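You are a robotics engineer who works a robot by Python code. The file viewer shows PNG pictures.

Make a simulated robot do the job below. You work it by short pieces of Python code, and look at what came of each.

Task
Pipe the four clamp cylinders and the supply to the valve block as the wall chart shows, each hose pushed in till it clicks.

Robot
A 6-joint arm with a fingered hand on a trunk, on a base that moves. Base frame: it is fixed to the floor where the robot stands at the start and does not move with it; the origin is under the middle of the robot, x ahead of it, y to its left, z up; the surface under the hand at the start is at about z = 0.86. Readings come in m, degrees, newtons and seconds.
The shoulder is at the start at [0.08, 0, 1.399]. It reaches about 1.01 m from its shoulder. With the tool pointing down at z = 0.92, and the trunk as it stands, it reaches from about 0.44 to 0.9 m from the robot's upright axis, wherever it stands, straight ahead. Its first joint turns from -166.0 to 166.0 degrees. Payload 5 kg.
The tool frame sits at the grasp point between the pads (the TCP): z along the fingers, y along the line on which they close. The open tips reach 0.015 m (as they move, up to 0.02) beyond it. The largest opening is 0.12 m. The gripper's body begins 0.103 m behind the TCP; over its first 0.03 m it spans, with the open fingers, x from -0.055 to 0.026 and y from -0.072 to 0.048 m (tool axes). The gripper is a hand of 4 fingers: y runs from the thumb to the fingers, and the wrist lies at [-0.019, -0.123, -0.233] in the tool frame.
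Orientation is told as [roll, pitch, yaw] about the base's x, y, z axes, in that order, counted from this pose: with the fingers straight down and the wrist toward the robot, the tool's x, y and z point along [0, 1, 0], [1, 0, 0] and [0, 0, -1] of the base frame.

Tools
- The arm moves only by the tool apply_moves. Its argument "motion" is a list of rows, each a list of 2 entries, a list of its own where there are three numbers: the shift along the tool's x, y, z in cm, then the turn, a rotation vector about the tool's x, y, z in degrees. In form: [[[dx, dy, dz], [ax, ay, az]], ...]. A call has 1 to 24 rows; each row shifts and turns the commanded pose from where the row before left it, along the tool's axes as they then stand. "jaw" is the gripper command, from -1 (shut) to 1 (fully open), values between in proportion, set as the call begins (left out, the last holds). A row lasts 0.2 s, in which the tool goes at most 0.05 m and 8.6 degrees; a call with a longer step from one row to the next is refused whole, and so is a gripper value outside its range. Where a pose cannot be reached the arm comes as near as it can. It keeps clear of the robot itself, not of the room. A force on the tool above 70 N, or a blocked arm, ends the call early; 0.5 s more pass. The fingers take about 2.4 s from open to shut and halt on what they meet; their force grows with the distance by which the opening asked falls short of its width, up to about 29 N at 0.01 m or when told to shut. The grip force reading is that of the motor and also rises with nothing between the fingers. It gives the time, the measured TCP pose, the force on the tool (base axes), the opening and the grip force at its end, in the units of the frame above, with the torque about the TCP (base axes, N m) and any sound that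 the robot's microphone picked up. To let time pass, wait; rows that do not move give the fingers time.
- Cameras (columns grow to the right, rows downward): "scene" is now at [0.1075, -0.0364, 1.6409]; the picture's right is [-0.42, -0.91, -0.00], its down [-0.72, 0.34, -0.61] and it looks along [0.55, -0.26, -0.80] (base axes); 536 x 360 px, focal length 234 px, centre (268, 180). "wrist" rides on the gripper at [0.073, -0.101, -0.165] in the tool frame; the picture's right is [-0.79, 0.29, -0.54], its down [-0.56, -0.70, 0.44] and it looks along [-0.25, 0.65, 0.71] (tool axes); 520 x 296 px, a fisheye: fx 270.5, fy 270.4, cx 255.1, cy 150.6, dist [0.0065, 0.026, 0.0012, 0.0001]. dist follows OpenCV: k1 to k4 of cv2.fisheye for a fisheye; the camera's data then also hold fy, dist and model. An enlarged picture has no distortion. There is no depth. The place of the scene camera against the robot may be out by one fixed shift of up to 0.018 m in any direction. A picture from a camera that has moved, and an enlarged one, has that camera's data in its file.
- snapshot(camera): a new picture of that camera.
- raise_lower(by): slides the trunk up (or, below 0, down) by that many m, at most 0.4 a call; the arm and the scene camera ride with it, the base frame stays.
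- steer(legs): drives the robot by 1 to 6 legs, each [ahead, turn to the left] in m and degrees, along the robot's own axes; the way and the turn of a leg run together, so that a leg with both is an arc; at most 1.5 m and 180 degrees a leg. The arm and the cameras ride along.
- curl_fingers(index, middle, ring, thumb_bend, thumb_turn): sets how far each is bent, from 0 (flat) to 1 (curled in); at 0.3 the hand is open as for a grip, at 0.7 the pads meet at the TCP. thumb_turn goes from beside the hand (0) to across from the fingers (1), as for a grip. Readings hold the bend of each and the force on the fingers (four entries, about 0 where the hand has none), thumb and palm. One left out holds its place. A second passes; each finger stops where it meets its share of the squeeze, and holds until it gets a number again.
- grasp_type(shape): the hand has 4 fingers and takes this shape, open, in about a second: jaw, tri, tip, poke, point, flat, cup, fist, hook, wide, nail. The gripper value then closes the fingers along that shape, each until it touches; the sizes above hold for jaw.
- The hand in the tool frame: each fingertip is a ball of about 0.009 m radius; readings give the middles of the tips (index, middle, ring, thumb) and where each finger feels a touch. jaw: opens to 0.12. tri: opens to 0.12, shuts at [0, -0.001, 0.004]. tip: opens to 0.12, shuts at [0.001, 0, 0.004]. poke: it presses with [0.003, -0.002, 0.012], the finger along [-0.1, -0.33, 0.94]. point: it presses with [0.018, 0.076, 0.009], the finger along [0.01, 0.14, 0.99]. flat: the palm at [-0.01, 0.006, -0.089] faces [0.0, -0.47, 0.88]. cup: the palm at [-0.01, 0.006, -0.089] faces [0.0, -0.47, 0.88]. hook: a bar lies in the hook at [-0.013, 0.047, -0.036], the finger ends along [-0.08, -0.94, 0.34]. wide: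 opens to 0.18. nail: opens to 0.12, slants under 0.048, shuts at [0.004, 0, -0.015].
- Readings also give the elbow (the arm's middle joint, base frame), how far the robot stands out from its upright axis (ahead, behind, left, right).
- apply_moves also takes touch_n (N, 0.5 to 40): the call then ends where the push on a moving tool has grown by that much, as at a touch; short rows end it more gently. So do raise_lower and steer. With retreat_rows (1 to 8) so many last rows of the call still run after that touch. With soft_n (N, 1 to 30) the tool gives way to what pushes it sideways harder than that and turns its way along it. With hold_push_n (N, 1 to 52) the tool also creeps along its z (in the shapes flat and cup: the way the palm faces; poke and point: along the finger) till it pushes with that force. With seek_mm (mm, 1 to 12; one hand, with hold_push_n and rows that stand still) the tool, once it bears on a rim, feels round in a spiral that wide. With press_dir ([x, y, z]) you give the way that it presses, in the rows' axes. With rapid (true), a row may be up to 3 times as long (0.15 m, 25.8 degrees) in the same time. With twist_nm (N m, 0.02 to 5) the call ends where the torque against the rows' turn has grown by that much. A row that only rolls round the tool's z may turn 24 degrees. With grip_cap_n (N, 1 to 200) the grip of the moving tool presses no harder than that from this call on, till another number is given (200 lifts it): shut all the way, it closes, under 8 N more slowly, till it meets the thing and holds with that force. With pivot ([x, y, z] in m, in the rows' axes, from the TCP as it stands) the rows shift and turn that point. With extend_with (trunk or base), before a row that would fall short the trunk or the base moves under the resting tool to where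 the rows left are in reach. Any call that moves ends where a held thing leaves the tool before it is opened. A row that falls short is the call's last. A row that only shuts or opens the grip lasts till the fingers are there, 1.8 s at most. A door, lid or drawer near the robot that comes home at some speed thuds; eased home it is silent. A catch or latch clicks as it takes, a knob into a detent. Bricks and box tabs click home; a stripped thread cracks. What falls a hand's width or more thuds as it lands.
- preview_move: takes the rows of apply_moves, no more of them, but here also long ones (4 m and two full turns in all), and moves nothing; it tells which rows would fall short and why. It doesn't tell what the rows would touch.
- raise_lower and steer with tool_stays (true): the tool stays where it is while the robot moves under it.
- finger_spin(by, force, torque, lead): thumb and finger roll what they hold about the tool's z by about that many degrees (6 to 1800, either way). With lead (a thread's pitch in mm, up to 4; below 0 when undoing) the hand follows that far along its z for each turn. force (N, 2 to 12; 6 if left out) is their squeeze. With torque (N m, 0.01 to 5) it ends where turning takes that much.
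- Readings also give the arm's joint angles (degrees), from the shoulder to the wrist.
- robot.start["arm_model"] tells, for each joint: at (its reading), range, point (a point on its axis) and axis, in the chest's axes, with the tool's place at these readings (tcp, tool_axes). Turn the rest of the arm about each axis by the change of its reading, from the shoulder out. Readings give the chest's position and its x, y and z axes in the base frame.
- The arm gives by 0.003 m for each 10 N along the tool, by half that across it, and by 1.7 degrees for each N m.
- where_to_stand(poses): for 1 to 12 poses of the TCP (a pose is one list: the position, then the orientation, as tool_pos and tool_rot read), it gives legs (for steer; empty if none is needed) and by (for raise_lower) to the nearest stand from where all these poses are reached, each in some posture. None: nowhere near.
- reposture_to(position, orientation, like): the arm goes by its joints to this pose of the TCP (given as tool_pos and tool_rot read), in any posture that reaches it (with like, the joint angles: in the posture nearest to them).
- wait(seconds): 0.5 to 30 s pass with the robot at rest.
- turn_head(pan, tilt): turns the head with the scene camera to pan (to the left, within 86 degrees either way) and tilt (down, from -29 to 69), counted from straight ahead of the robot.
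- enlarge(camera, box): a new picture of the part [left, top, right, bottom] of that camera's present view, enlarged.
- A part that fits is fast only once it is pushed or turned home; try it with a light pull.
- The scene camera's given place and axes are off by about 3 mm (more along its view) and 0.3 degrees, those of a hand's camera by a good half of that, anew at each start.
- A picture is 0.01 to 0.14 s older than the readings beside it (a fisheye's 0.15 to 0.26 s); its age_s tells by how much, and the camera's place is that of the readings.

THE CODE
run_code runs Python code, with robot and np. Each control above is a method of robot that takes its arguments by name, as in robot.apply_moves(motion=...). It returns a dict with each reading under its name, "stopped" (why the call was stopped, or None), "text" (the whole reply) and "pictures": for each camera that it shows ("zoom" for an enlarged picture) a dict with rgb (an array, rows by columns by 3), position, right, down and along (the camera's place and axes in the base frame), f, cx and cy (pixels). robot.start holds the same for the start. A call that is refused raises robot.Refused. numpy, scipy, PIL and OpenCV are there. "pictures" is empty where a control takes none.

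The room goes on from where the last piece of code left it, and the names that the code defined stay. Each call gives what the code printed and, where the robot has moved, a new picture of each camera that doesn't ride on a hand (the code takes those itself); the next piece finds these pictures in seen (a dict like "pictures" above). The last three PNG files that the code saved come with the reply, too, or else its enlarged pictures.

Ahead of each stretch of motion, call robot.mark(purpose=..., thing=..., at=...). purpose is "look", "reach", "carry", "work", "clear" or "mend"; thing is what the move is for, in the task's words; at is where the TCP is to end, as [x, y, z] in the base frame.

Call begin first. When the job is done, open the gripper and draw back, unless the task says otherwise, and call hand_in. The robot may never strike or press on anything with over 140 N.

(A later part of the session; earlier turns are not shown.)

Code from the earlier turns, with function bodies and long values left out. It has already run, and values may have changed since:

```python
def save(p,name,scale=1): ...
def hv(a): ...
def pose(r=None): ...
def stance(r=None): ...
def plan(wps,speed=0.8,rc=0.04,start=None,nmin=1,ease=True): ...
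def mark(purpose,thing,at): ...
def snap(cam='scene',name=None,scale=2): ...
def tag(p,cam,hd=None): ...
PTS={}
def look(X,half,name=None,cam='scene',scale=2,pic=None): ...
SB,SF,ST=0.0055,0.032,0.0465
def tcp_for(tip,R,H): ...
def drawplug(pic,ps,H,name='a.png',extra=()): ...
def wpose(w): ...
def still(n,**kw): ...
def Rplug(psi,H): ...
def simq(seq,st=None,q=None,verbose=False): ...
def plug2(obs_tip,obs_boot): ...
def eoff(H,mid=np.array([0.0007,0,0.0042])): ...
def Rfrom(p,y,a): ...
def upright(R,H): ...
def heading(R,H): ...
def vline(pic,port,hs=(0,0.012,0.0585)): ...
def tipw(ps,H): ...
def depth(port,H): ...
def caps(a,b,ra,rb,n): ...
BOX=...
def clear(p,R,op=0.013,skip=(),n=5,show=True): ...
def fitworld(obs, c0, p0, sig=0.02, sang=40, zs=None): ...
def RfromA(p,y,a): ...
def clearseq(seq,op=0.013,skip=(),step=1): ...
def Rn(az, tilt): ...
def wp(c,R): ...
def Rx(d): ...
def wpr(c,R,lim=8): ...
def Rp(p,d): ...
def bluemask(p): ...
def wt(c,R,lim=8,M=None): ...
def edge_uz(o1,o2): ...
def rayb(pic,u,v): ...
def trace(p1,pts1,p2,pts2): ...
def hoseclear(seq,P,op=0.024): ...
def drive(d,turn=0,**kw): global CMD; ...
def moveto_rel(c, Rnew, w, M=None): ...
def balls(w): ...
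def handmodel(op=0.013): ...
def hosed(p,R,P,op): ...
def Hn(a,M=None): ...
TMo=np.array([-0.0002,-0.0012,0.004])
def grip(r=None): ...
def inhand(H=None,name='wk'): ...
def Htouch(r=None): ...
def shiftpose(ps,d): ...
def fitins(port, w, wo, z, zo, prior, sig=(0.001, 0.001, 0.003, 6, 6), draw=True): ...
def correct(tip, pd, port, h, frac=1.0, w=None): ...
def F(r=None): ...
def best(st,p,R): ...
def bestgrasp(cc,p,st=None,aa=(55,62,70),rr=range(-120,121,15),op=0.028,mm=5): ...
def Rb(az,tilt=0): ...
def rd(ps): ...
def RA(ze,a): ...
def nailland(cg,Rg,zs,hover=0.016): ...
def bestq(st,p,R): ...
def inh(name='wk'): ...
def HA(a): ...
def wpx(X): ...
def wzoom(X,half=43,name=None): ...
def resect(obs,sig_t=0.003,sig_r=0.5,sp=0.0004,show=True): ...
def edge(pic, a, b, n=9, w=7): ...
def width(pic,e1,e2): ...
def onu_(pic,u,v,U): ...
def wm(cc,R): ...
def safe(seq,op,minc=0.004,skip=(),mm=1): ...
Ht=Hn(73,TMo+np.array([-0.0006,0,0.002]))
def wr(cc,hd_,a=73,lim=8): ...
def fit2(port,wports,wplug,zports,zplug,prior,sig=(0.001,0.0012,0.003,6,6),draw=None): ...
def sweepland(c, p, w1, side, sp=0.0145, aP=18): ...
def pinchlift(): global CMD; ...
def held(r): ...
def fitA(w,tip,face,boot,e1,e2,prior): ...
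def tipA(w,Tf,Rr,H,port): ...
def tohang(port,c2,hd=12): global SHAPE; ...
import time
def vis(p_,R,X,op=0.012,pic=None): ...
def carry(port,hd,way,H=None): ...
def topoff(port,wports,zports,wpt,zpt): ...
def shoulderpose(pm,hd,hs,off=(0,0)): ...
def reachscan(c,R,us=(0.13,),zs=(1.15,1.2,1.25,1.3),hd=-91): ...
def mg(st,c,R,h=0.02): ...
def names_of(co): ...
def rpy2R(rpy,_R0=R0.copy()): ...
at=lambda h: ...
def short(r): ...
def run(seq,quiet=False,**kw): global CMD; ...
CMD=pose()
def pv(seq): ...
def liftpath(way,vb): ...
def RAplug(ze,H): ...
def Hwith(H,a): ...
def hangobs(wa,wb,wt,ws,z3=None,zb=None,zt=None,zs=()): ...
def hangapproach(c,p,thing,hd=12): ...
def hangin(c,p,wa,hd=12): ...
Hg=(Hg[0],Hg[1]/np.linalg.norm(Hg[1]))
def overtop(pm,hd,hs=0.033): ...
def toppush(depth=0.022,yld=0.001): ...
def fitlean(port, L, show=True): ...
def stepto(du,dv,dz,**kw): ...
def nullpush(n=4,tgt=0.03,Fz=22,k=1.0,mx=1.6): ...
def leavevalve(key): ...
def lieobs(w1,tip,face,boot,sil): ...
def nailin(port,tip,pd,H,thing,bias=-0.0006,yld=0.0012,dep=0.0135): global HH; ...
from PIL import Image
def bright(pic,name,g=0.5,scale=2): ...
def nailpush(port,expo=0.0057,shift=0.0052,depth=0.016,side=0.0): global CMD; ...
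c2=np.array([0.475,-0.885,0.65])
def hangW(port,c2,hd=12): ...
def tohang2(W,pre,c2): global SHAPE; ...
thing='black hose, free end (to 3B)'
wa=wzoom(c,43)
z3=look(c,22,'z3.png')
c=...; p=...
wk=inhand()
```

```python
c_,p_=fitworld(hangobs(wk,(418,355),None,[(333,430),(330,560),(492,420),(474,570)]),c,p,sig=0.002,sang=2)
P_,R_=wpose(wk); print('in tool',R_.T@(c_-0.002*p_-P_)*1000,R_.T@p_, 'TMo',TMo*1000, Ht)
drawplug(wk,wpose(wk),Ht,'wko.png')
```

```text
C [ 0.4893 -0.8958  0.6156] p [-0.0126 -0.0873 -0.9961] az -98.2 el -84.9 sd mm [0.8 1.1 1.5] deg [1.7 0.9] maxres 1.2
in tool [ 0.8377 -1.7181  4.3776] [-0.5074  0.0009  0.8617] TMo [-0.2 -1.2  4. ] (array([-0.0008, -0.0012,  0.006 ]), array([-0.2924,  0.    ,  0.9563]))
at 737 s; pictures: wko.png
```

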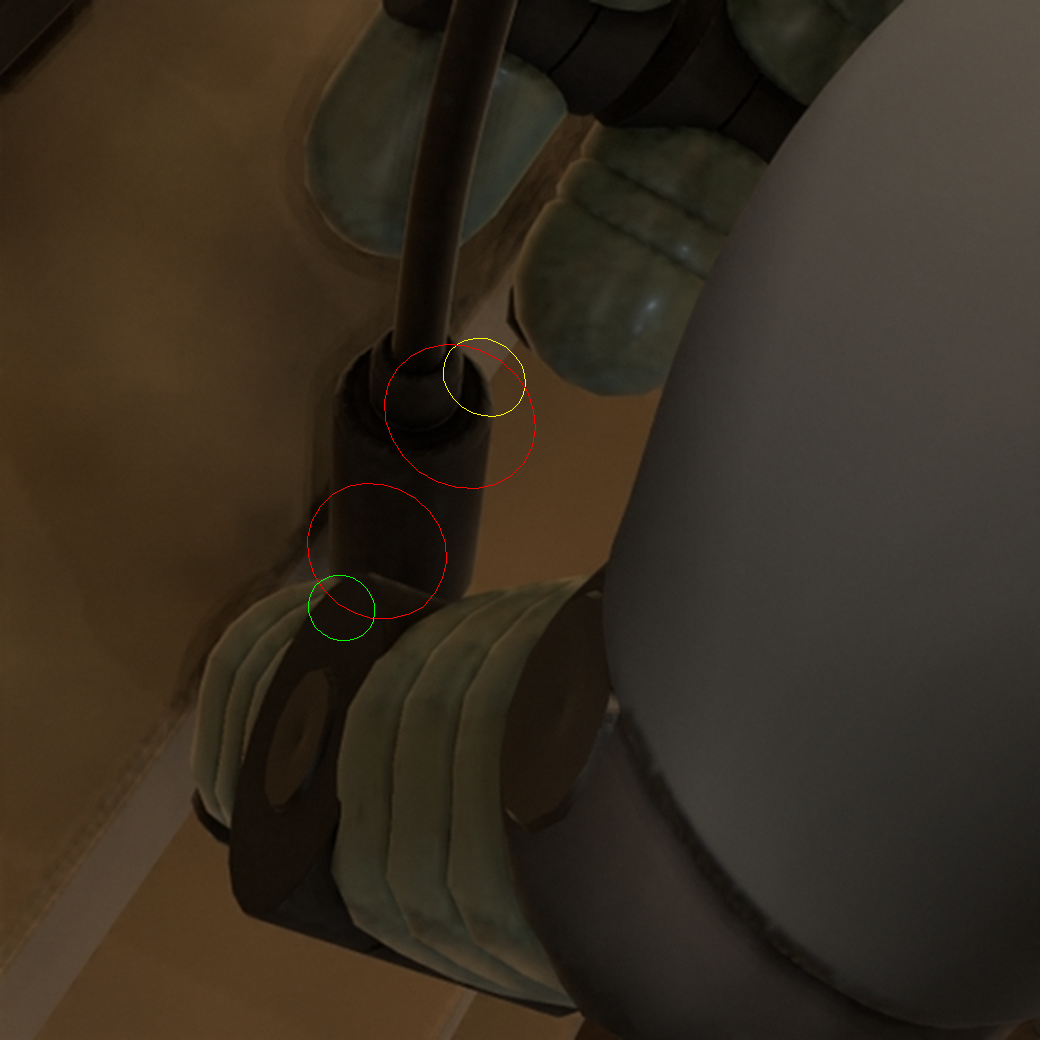

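```python
tg=(CMD[0]+hv(12)*0.0013,CMD[1])
r=run([tg]*3,jaw=-1,grip_cap_n=12); grip(r); r=still(3); grip(r); time.sleep(0.3)
wk=inhand(Hg); bright(wk,'wk.png',0.6)
```

```text
t 737.7 p [ 0.4871 -0.8952  0.6207] F [0.3 0.4 0.1] grip 0.1 q [-34.7  -4.9  87.    9.5 -33.2  26.5] stop: None []
  err mm [0.  1.5 0.9] deg 0.30
  t 737.7 open 11.7 ff 0.0 0.0 0.1 palm 0.0 grip 0.1 | [10.8 12.7  5.2] | [-12.1  12.8   4.4] | [  0.1 -15.8   2.7]  []
  t 738.8 open 4.4 ff 5.4 8.0 10.6 palm 0.0 grip 12.4 | [11.7  7.1  3.8] d [-7.  -1.3 -2.4] | [-10.7  10.    5.3] d [ 2.7 -4.1  0.7] | [ -0.3 -11.8   3. ] d [-1.8  7.2  0. ]  []
at 739 s; pictures: scene, wko.png, wk.png
```

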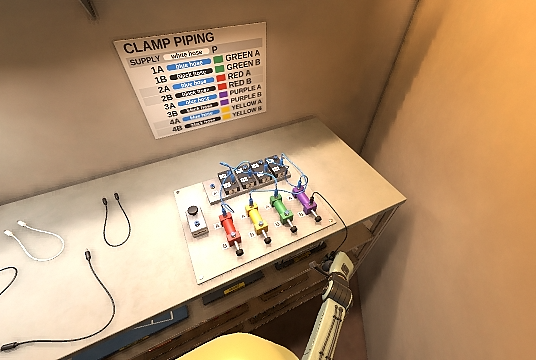

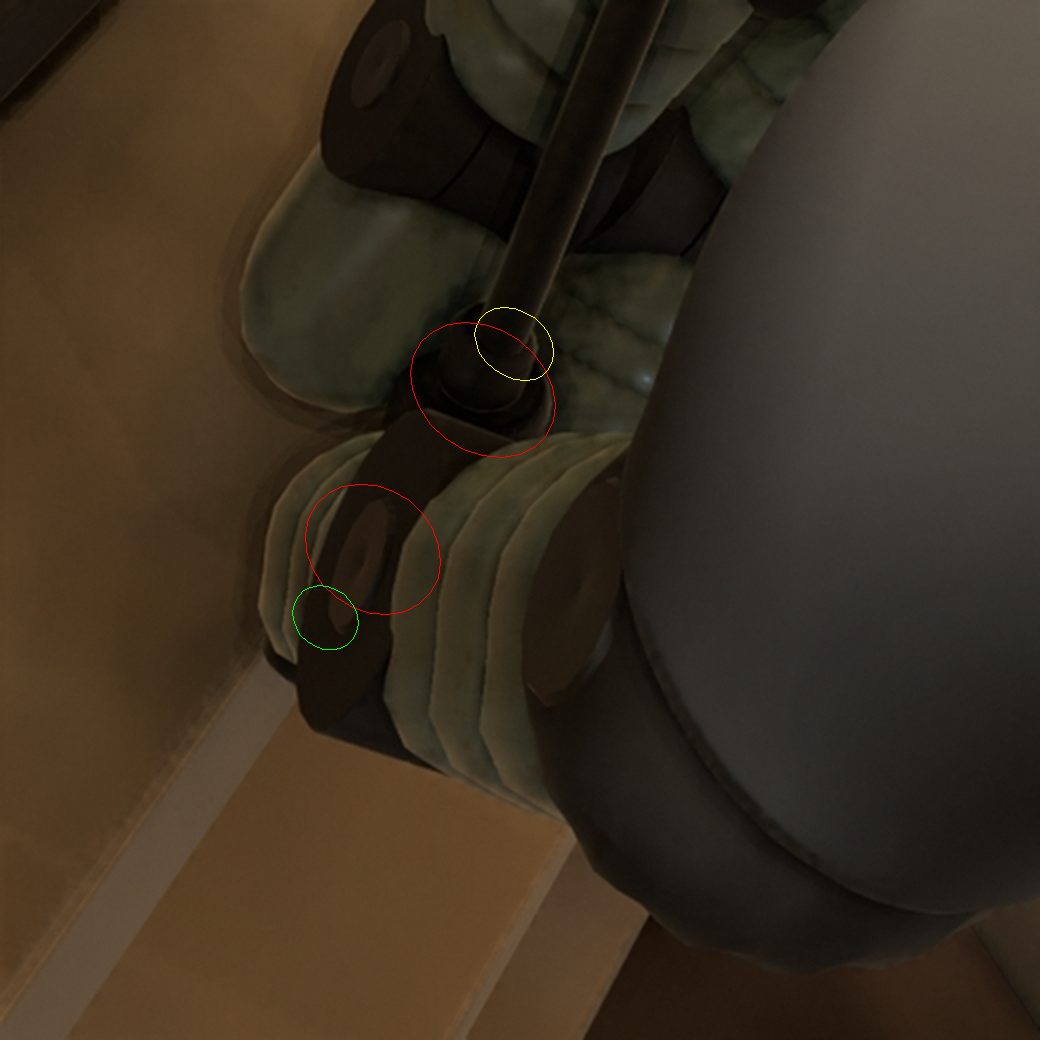

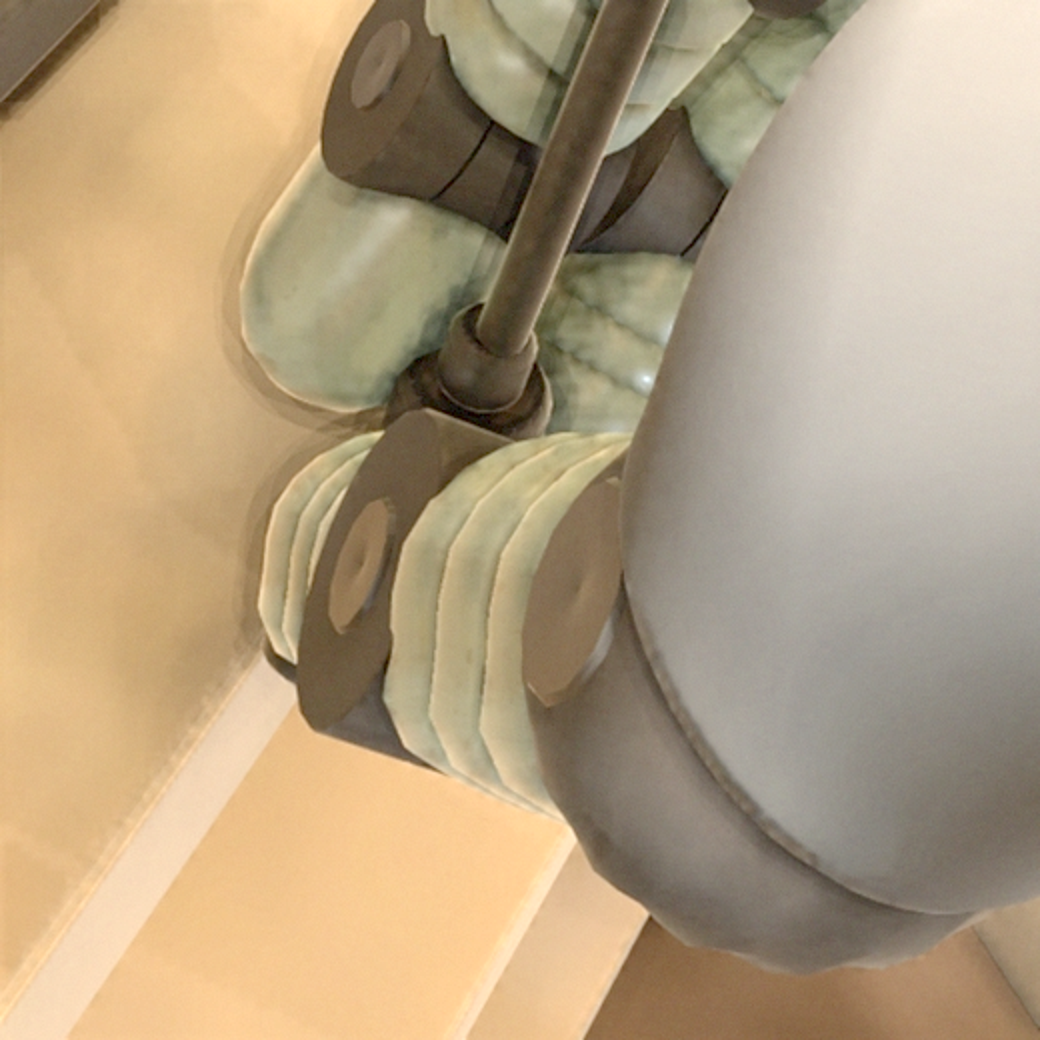

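```python
key='3B'; port=PTS[key]; hd=115
zv=look(np.array([0.78,-0.74,0.94]),48,'zv.png')
def carryW(port,hd,H,vmid=None,zt=1.15):
    P_,R_=CMD; c0=P_+R_@TMo; vm=c0[1] if vmid is None else vmid
    Rf=Rplug(hd,H); fin_=(tcp_for(port+[0,0,0.022],Rf,H),Rf)
    W=[wm(c0+[-0.04,-0.008,0.03],R_),wr([0.41,vm,0.84],20,66),wr([0.44,vm,1.05],45,73),wr([0.60,(vm+port[1])/2,zt],82,75),wr([port[0]-0.05,port[1]-0.005,zt-0.02],hd-4,76),(fin_[0]+[0,0,0.07],Rf),fin_]
    return W
W=carryW(port,hd,Hg); seq=plan(W,speed=0.8,rc=0.05); print(simq(seq)); print(clearseq(seq,0.008,()))
for w in W: print(w[0],best(stance(),*w))
```

```text
{'n': 28, 'margin': 5.3, 'err': 0.0, 'step': 12.6, 'elbowz': 1.116, 'wristz': 1.345, 'wall': 0.248, 'q': array([-56.2,  62.4,  41.3,  43.5, -88.2, -49.3])}
  min clearance 26 mm ttip-3Aplug at row 27 of 28
0.02561851020443869
[ 0.4471 -0.9047  0.6498] (52, array([-28.,  -8.,  95.,  17., -40.,  17.]))
[ 0.4091 -0.8971  0.8437] (21, array([-21.,  -2., 126.,  18., -84.,  15.]))
[ 0.4392 -0.8963  1.054 ] (8, array([ -19.,   19.,  138.,   35., -107.,    8.]))
[ 0.5995 -0.8354  1.1541] (8, array([ -34.,   39.,  122.,   49., -107.,    0.]))
[ 0.7964 -0.779   1.134 ] (8, array([ -55.,   65.,   66.,   40., -107.,  -29.]))
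[ 0.8443 -0.7745  1.0525] (21, array([-56.,  66.,  45.,  44., -94., -44.]))
[ 0.8443 -0.7745  0.9825] (27, array([-56.,  63.,  41.,  44., -88., -49.]))
at 739 s; pictures: zv.png
```

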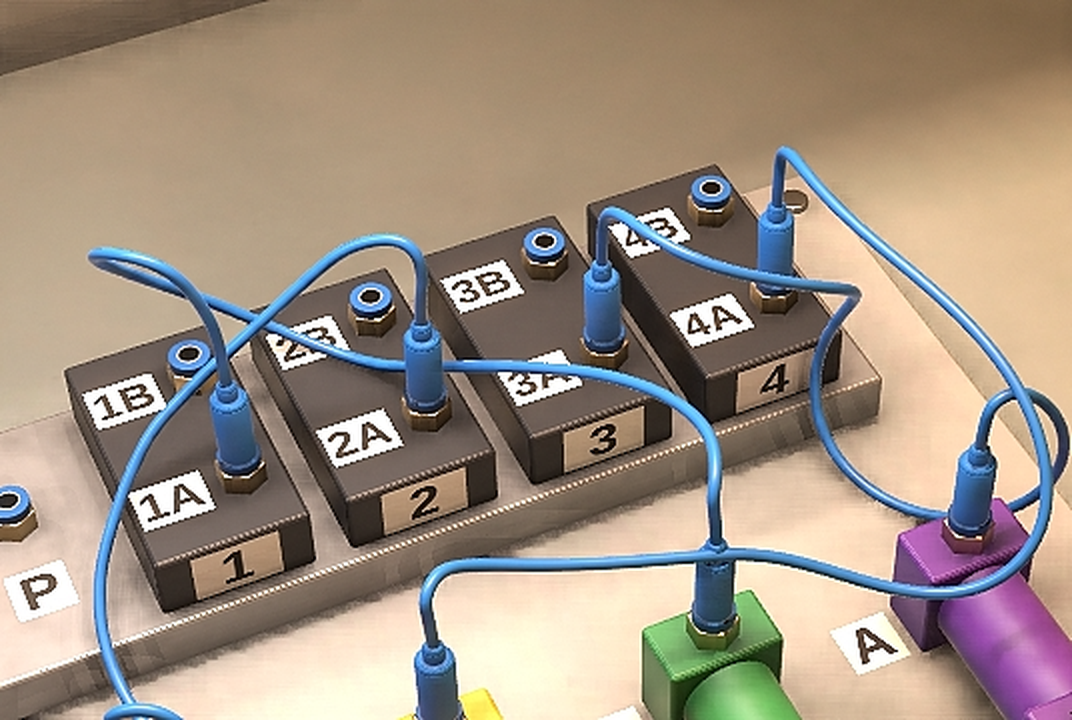

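```python
safe(seq,0.008,minc=0.01); pv(seq)
mark('carry','black hose to valve port 3B',W[-1][0])
r=run(seq); grip(r); time.sleep(0.4)
w4=tag(snap('wrist'),'wrist'); save(w4,'w4.png',2)
wa=wzoom(port+[0,0,0.015],55,'wa.png')
z3=look(port+[0,0,0.015],22,'z3.png')
```

```text
{'n': 28, 'margin': 5.3, 'err': 0.0, 'step': 12.6, 'elbowz': 1.116, 'wristz': 1.345, 'wall': 0.248, 'q': array([-56.2,  62.4,  41.3,  43.5, -88.2, -49.3])}
  min clearance 26 mm ttip-3Aplug at row 27 of 28
every row is in reach
t 745.5 p [ 0.8457 -0.7736  0.9815] F [-0.1 -0.2  0.3] grip 11.7 q [-56.3  62.4  41.1  43.7 -87.9 -49.6] stop: None []
  err mm [ 1.4  0.8 -1. ] deg 0.23
  t 745.5 open 3.8 ff 4.0 7.4 8.3 palm 0.0 grip 11.7 | [11.4  6.   4.1] d [-6.8 -1.4 -3.1] | [-10.9   9.3   3.4] d [ 4.  -3.3  2.4] | [  0.1 -11.2   2.3] d [-1.5  7.2  1. ]  []
at 746 s; pictures: scene, w4.png, wa.png, z3.png
```

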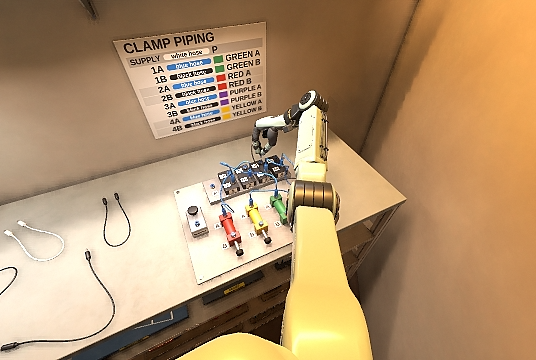

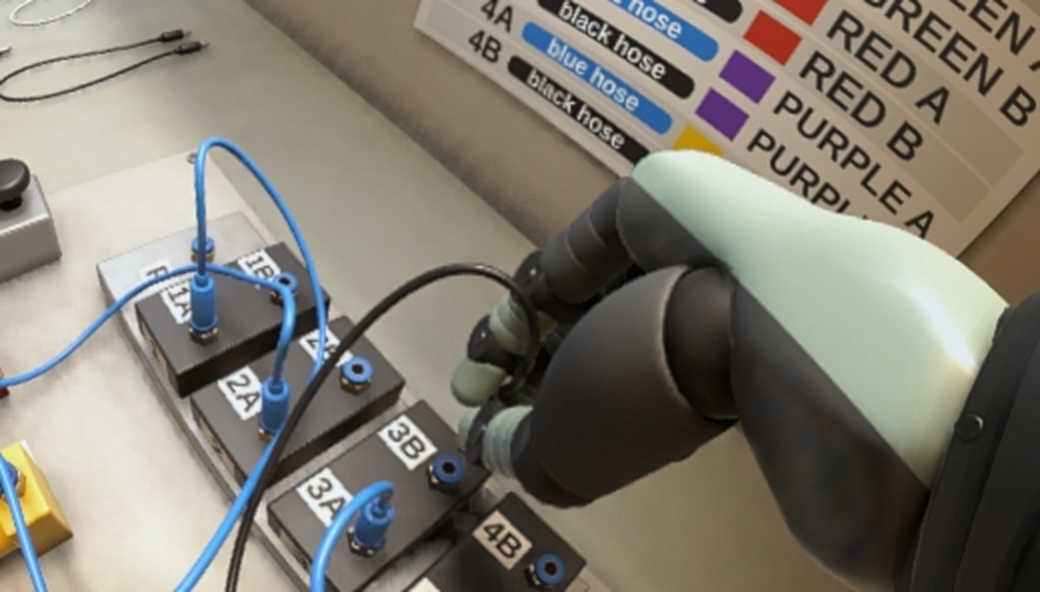

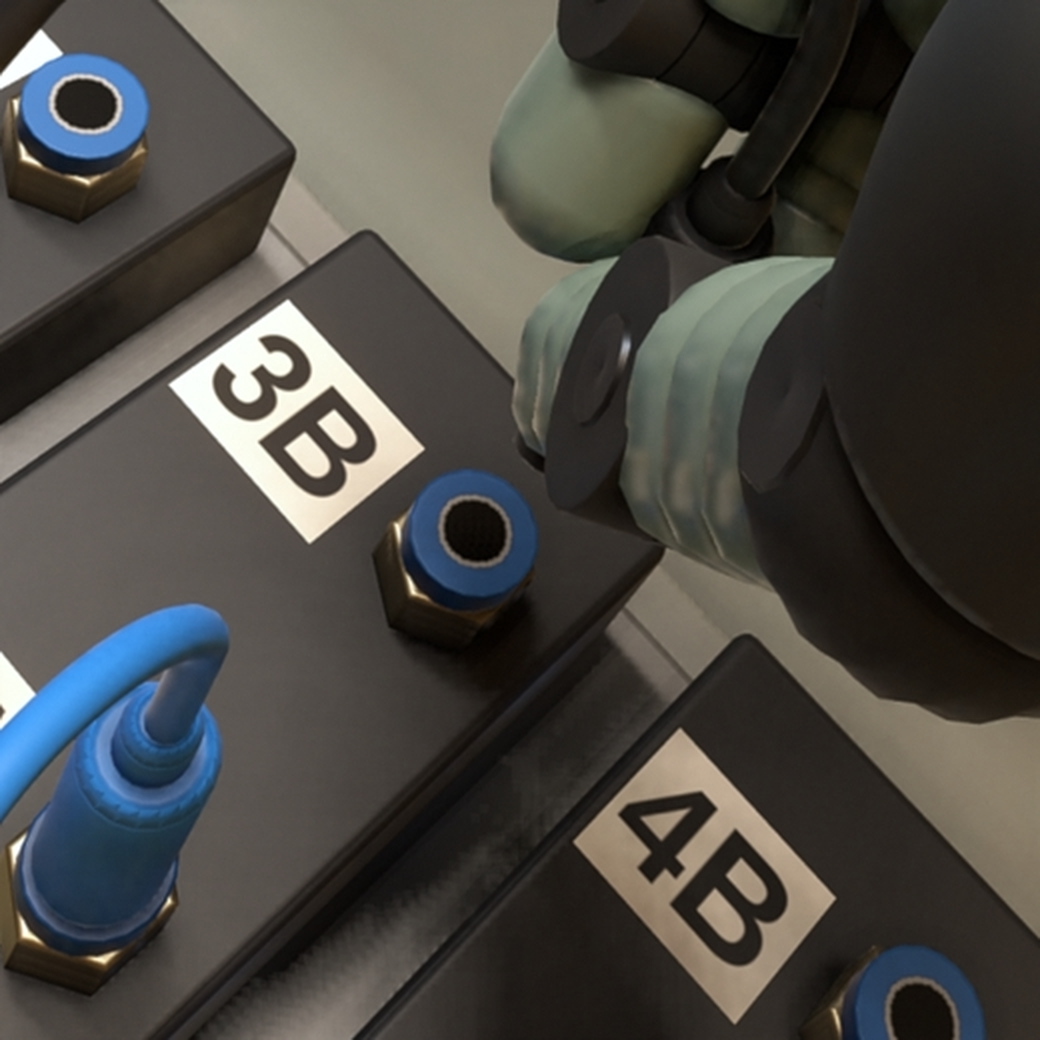

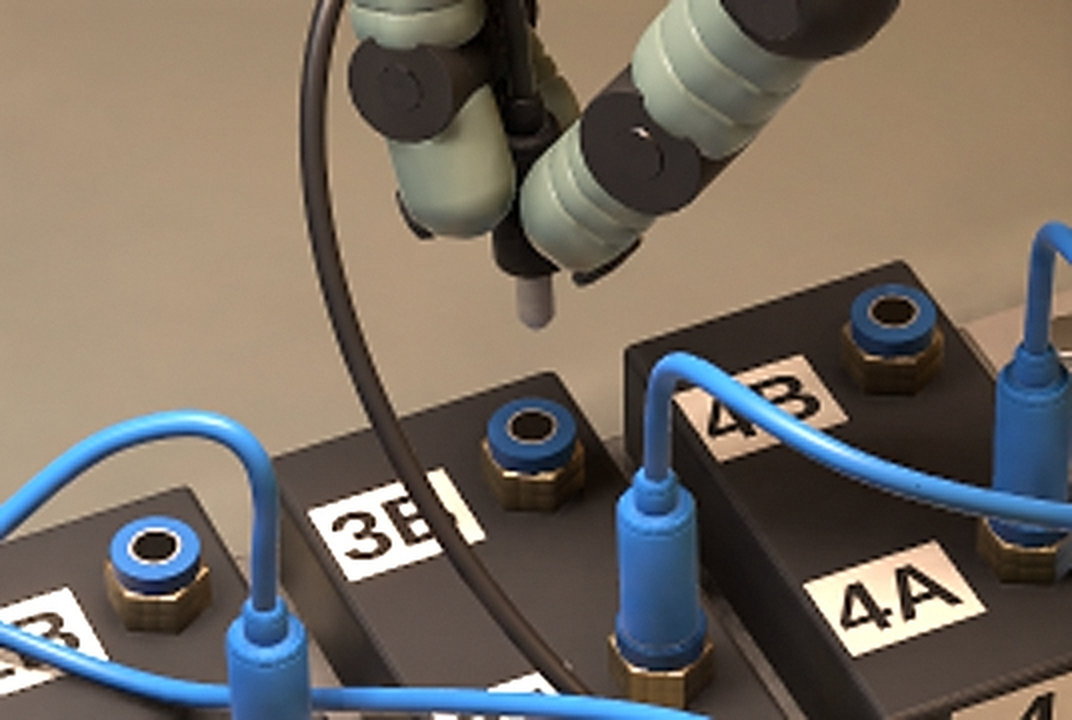

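```python
def crop(pic,box,name,g=0.55,k=4):
    a=pic['rgb'].astype(float)/255; im=Image.fromarray((a**g*255).astype(np.uint8)).resize((pic['rgb'].shape[1]*2,pic['rgb'].shape[0]*2),Image.LANCZOS)
    from PIL import ImageDraw
    im=im.crop(box).resize(((box[2]-box[0])*k,(box[3]-box[1])*k),Image.BICUBIC); d=ImageDraw.Draw(im)
    for x in range((box[0]//20+1)*20,box[2],20): d.line([((x-box[0])*k,0),((x-box[0])*k,8)],fill=(255,255,0)); d.text(((x-box[0])*k+2,8),str(x),fill=(255,255,0))
    for y in range((box[1]//20+1)*20,box[3],20): d.line([(0,(y-box[1])*k),(8,(y-box[1])*k)],fill=(255,255,0)); d.text((10,(y-box[1])*k-4),str(y),fill=(255,255,0))
    im.save(name)
crop(wa,(630,90,830,290),'ca.png'); crop(z3,(440,70,640,350),'cz.png',k=3)
```

```text
at 746 s; pictures: ca.png, cz.png
```

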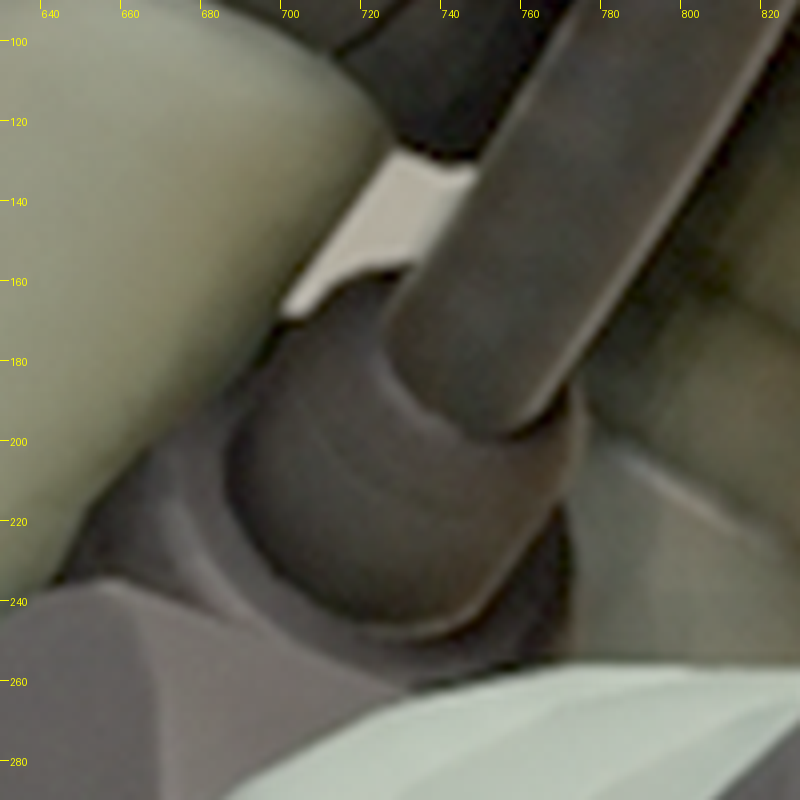

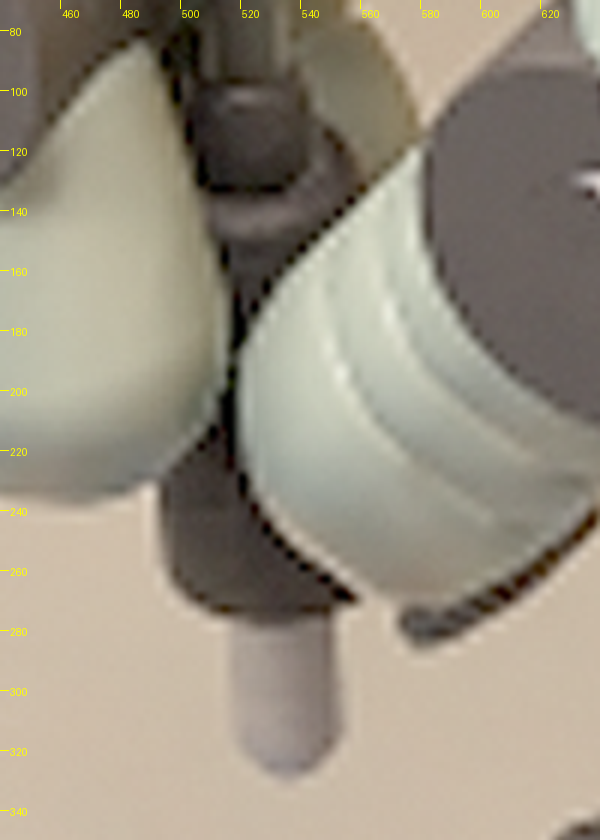

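```python
wports=[(wa,'3B',474,530),(wa,'2B',85,104),(wa,'4B',920,1020)]
zports=[(z3,'3B',533,426),(z3,'4B',892,311),(z3,'2B',155,546)]
H,tip,pd=fit2(port,wports,[(wa,'pt',749,177,0.0),(wa,'pt',727,210,0.0055)],zports,[(z3,'pt',523,95,0.0),(z3,'pt',536,315,0.0465),(z3,'sil',493,240,0.0061)],Hg,draw=z3)
```

```text
cam shift mm [-0.4 -1.5  2.6] sd [1.7 1.8 1.3] rot deg [-0.18 -0.11  0.08] res [0.  0.1 0.1]
cam shift mm [-0.5 -0.1  0.1] sd [1.6 1.5 1.6] rot deg [-0.01  0.02 -0.04] res [0.2 0.2 0.1]
C [-0.0027  0.0016  0.0075] a 76.5 yaw -9.8 maxres 3.0 tip-port [ 1.9 -2.2 21.9] sd [0.9 0.5 0.7] dir [-0.0443 -0.0152 -0.9989]
at 746 s; pictures: zko.png
```

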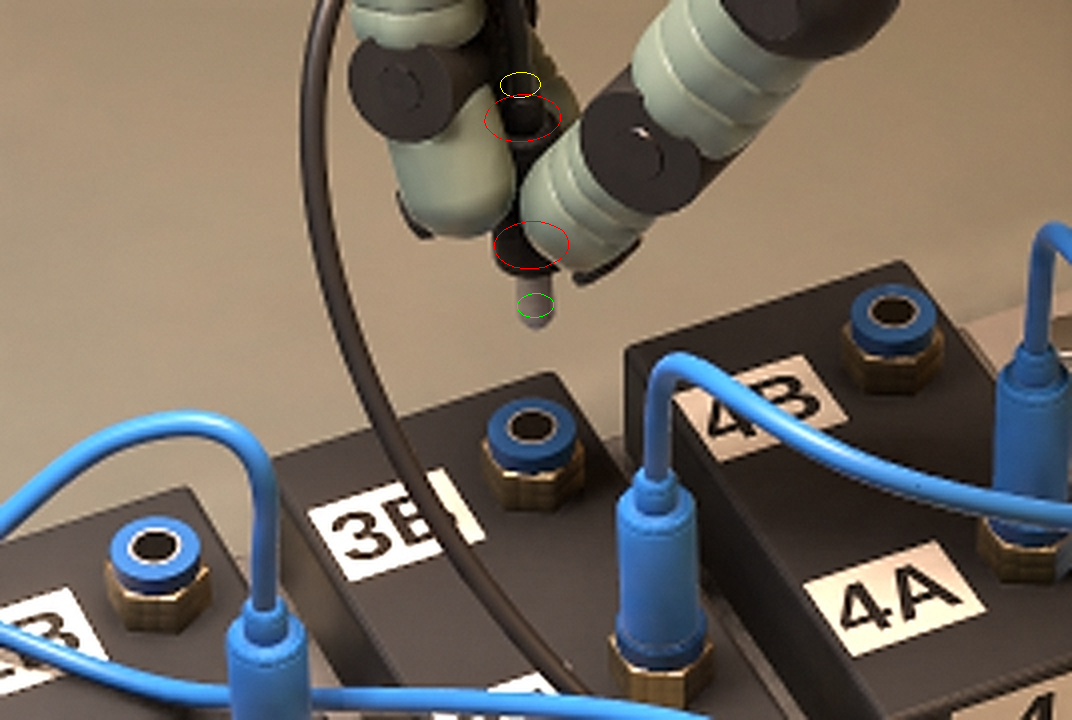

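```python
HH=H; tg=correct(tip+[0,0,-0.001],pd,port,0.005); print(tg[0]-CMD[0])
seq=plan([tg],speed=0.15); safe(seq,0.008,minc=0.004); r=run(seq+[seq[-1]]); time.sleep(0.5)
w4=tag(snap('wrist'),'wrist'); wa=wzoom(port+[0,0,0.01],62,'wa.png'); z3=look(port+[0,0,0.012],22,'z3.png')
```

```text
[-0.0035  0.0017 -0.016 ]
{'n': 4, 'margin': 27.3, 'err': 0.0, 'step': 1.4, 'elbowz': 1.123, 'wristz': 1.183, 'wall': 0.37, 'q': array([-55.6,  59.2,  44.3,  45.8, -87. , -50.7])}
  min clearance 18 mm ttip-3Aplug at row 3 of 4
t 746.6 p [ 0.8427 -0.7702  0.9666] F [-0.1  0.2  0. ] grip 11.7 q [-55.8  59.4  44.   45.4 -86.9 -50.7] stop: None []
  err mm [1.9 2.6 0.1] deg 0.44
at 747 s; pictures: scene, wa.png, z3.png
```

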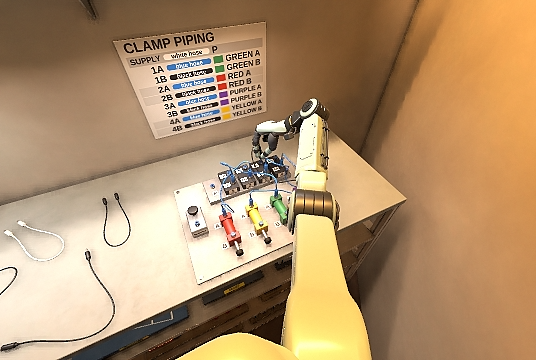

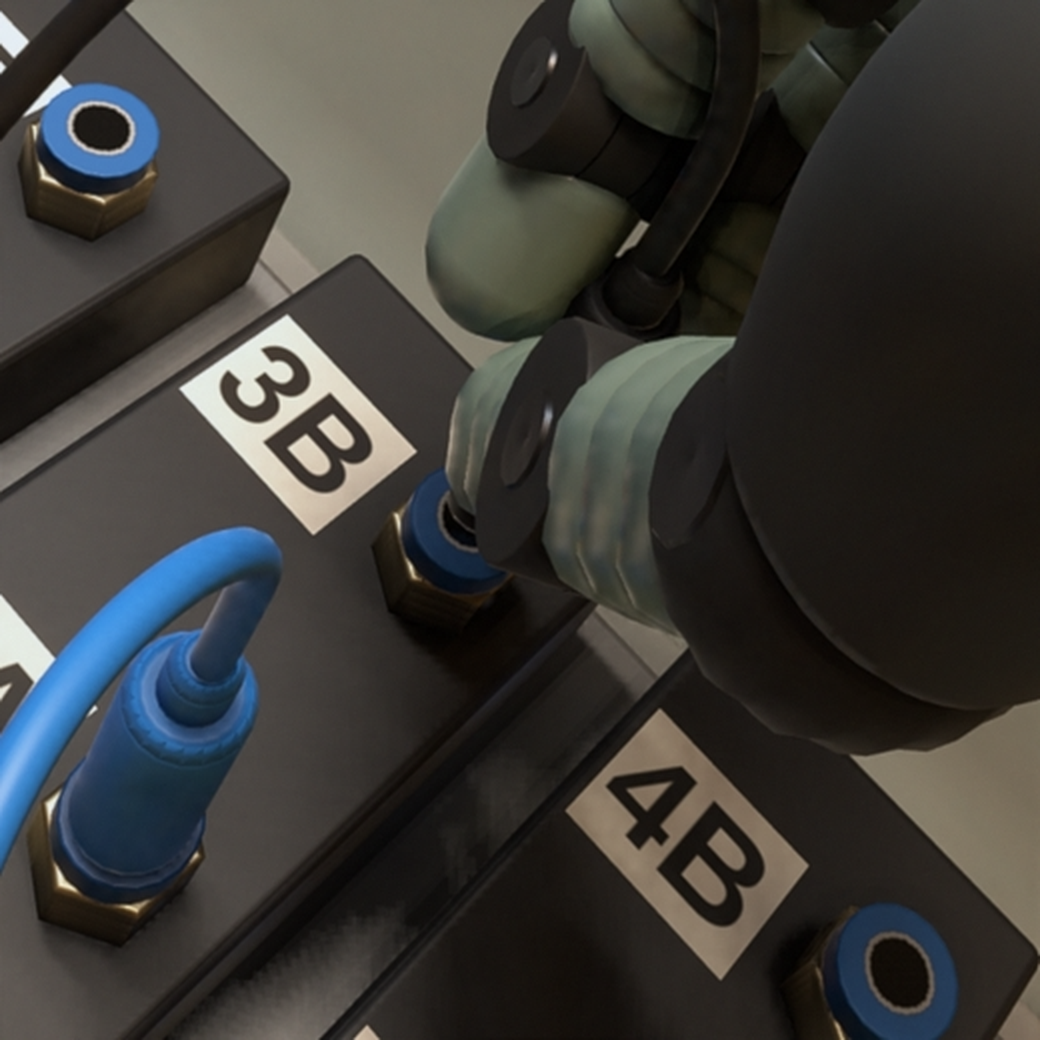

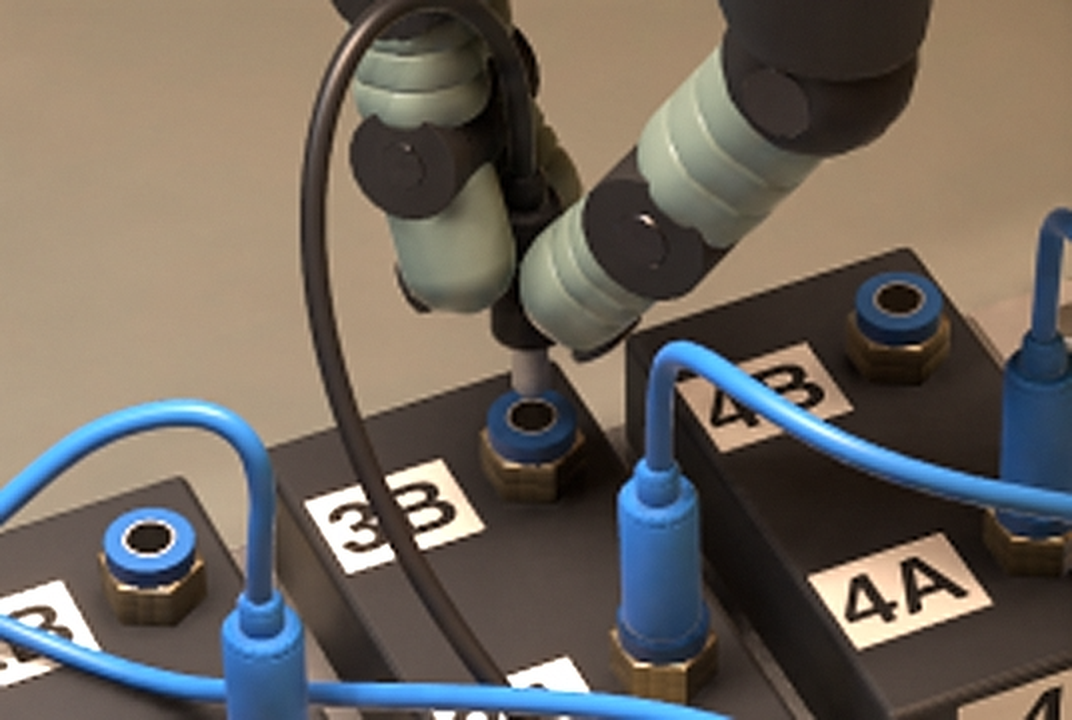

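```python
crop(wa,(560,190,740,370),'ca.png'); crop(z3,(450,150,620,450),'cz.png',k=3); crop(wa,(380,430,580,630),'cb.png')
```

```text
at 747 s; pictures: ca.png, cz.png, cb.png
```

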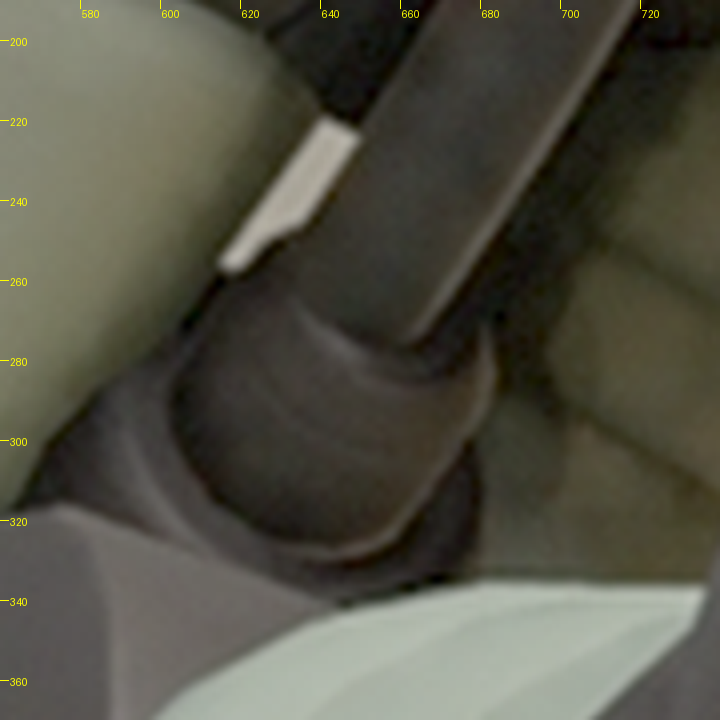

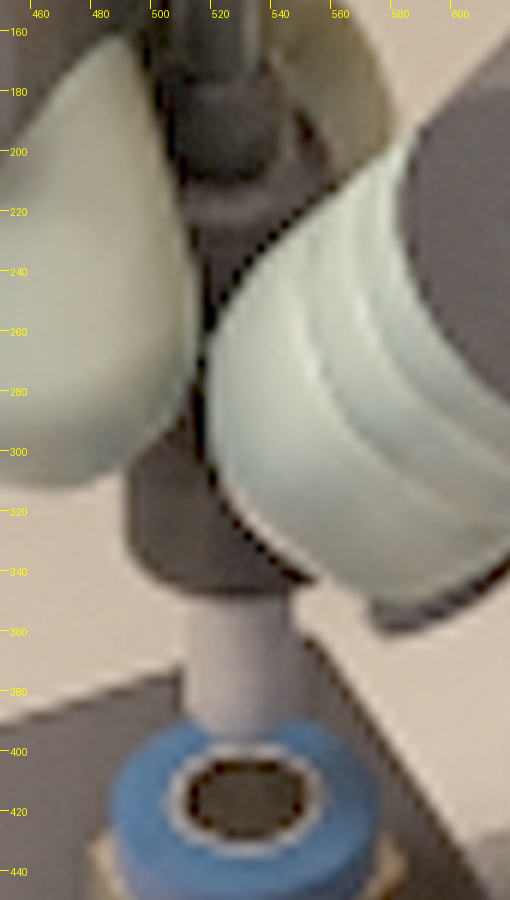

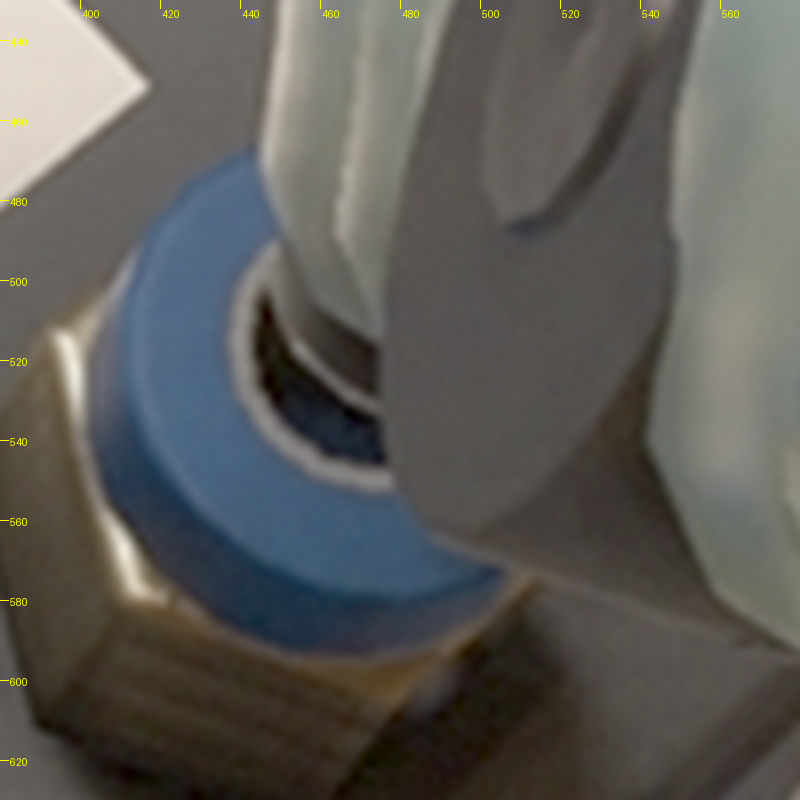

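```python
wports=[(wa,'3B',474.5,515),(wa,'2B',101,127),(wa,'4B',900,972)]
zports=[(z3,'3B',532,416),(z3,'4B',899,299),(z3,'2B',149,539)]
H,tip,pd=fit2(port,wports,[(wa,'pt',657,264,0.0),(wa,'pt',639,292,0.0055)],zports,[(z3,'pt',523,172,0.0),(z3,'pt',529,384,0.0465),(z3,'sil',492,318,0.0061)],Hg,draw=z3)
H_,tip_,pd_=fit2(port,wports,[(wa,'pt',657,264,0.0),(wa,'pt',639,292,0.0055)],zports,[(z3,'pt',523,172,0.0),(z3,'pt',529,384,0.0465),(z3,'sil',492,318,0.0061)],Hg,sig=(0.003,0.003,0.006,6,6))
print(r['text'][:1500])
```

```text
cam shift mm [ 1.1 -2.   1.6] sd [1.6 1.7 1.3] rot deg [-0.19 -0.21 -0.1 ] res [0.3 0.2 0.2]
cam shift mm [ 0.1 -0.5 -0.3] sd [1.6 1.5 1.6] rot deg [ 0.01  0.01 -0.05] res [0.1 0.  0.1]
C [-0.0025  0.0024  0.0072] a 75.9 yaw -8.4 maxres 1.8 tip-port [ 1.3 -0.6  5.7] sd [0.9 0.5 0.7] dir [ 0.0194 -0.0037 -0.9998]
cam shift mm [ 1.1 -2.   1.6] sd [1.6 1.7 1.3] rot deg [-0.19 -0.21 -0.1 ] res [0.3 0.2 0.2]
cam shift mm [ 0.1 -0.5 -0.3] sd [1.6 1.5 1.6] rot deg [ 0.01  0.01 -0.05] res [0.1 0.  0.1]
C [-0.0034  0.0032  0.0083] a 75.2 yaw -8.4 maxres 1.0 tip-port [ 2.5 -1.2  4.6] sd [1.1 0.6 0.9] dir [ 0.0238 -0.0164 -0.9996]
time_s: 746.6
tool_pos: [0.4788, -1.0364, 0.9666]
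tool_rot: [13.6, -9.2, 2.5]
ft_force: [0.0, 0.2, 0.0]
wrist_torque: [0.01, 0.01, 0.01]
opening: 0.0038
gripper_force: 11.7
shape: tri
bend: [0.71, 0.7, 1.0, 0.68, 1.0]
finger forces: [4.1, 7.5, 0.0, 0.0, 8.3, 0.0]
fingertips: [[0.0114, 0.006, 0.0041], [-0.0109, 0.0093, 0.0034], [-0.0332, -0.0031, -0.0772], [0.0001, -0.0112, 0.0023]]
touch: [[0.0053, 0.0046, 0.0007], [-0.0064, 0.0055, 0.0054], -, [-0.0025, -0.0041, 0.0031]]
joint angles: [-55.8, 59.4, 0.0, 44.0, 45.4, -86.9, -50.7]
elbow: [0.1343, -0.8341, 1.1272]
joints allow a turn about the tool's z of: [130.0, -10.0]
trunk travel left (down, up): [-0.578, 0.262]
robot x, y, heading: [-0.0426, -0.4488, -112.2]
stands out: [0.545, 0.296, 0.761, 0.338]
chest position: [-0.0405, -0.4529, 1.2988]
chest axes: [[-0.3757, -0.9267, 0.0], [0.9267, -0.3757, -0.0003], [0.0003, -0.0001, 1.0]]
head pan, tilt: [64.0, 46.9]
at 747 s; pictures: zko.png
```

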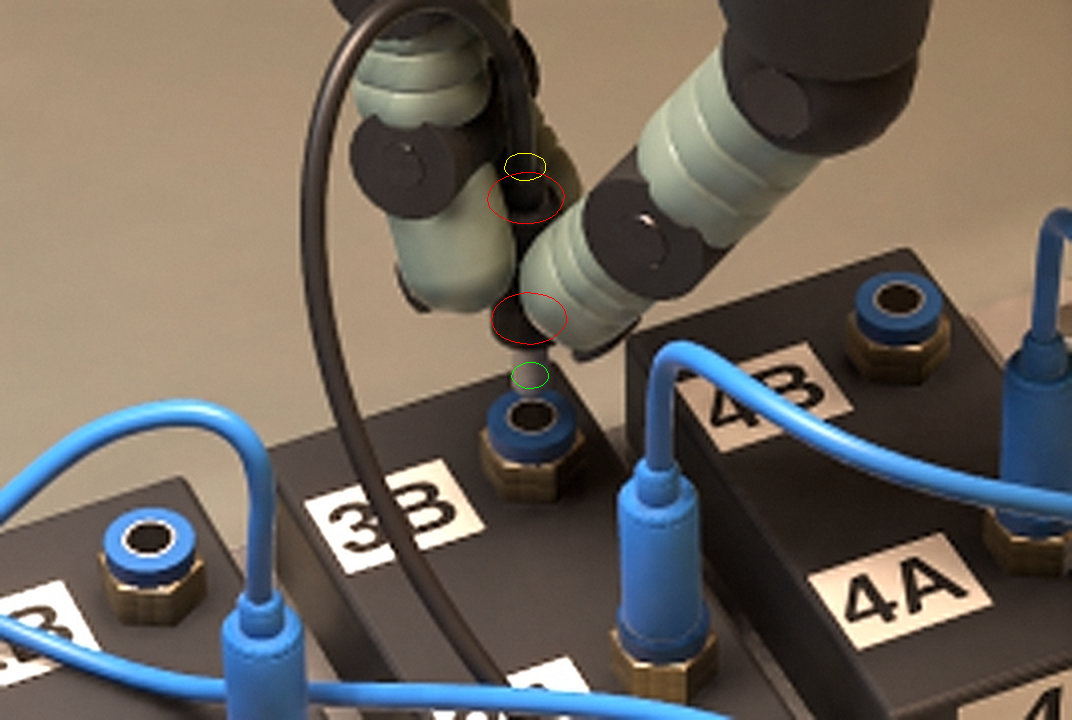

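```python
print(ST)
HH=H; tipm=0.6*tip+0.4*tip_; tg=correct(tipm,pd,port,0.004,frac=0.6); print(tg[0]-CMD[0])
r=run([tg]*2,quiet=True); za=pose()[0][2]; p0_=CMD[0].copy()
mark('work','black hose into valve port 3B',p0_+[0,0,-0.0125])
r=run([(p0_+[0,0,-0.0125*t],CMD[1]) for t in np.linspace(0,1,7)[1:]],touch_n=8); grip(r); print(F(r),za-pose()[0][2]); time.sleep(0.4)
w4=tag(snap('wrist'),'wrist'); wa=wzoom(port+[0,0,0.01],68,'wa.png'); z3=look(port+[0,0,0.012],22,'z3.png')
```

```text
0.0465
[-0.0013  0.0008 -0.0012]
t 748.7 p [ 0.8411 -0.7714  0.9568] F [ 1.8 -0.7  4.6] grip 11.8 q [-55.8  59.2  42.5  45.5 -85.9 -51.7] stop: None []
  err mm [1.7 0.7 4. ] deg 0.33
  t 748.7 open 3.9 ff 4.6 9.5 8.7 palm 0.0 grip 11.8 | [10.   5.1  4.1] d [-4.7  0.1 -3.6] | [-10.9   9.3   3.4] d [ 3.9 -3.2  4.8] | [  0.1 -11.2   2.3] d [-2.1  7.2  0.8]  []
[ 1.8 -0.7  4.6] 0.007900000000000018
at 749 s; pictures: scene, wa.png, z3.png
```

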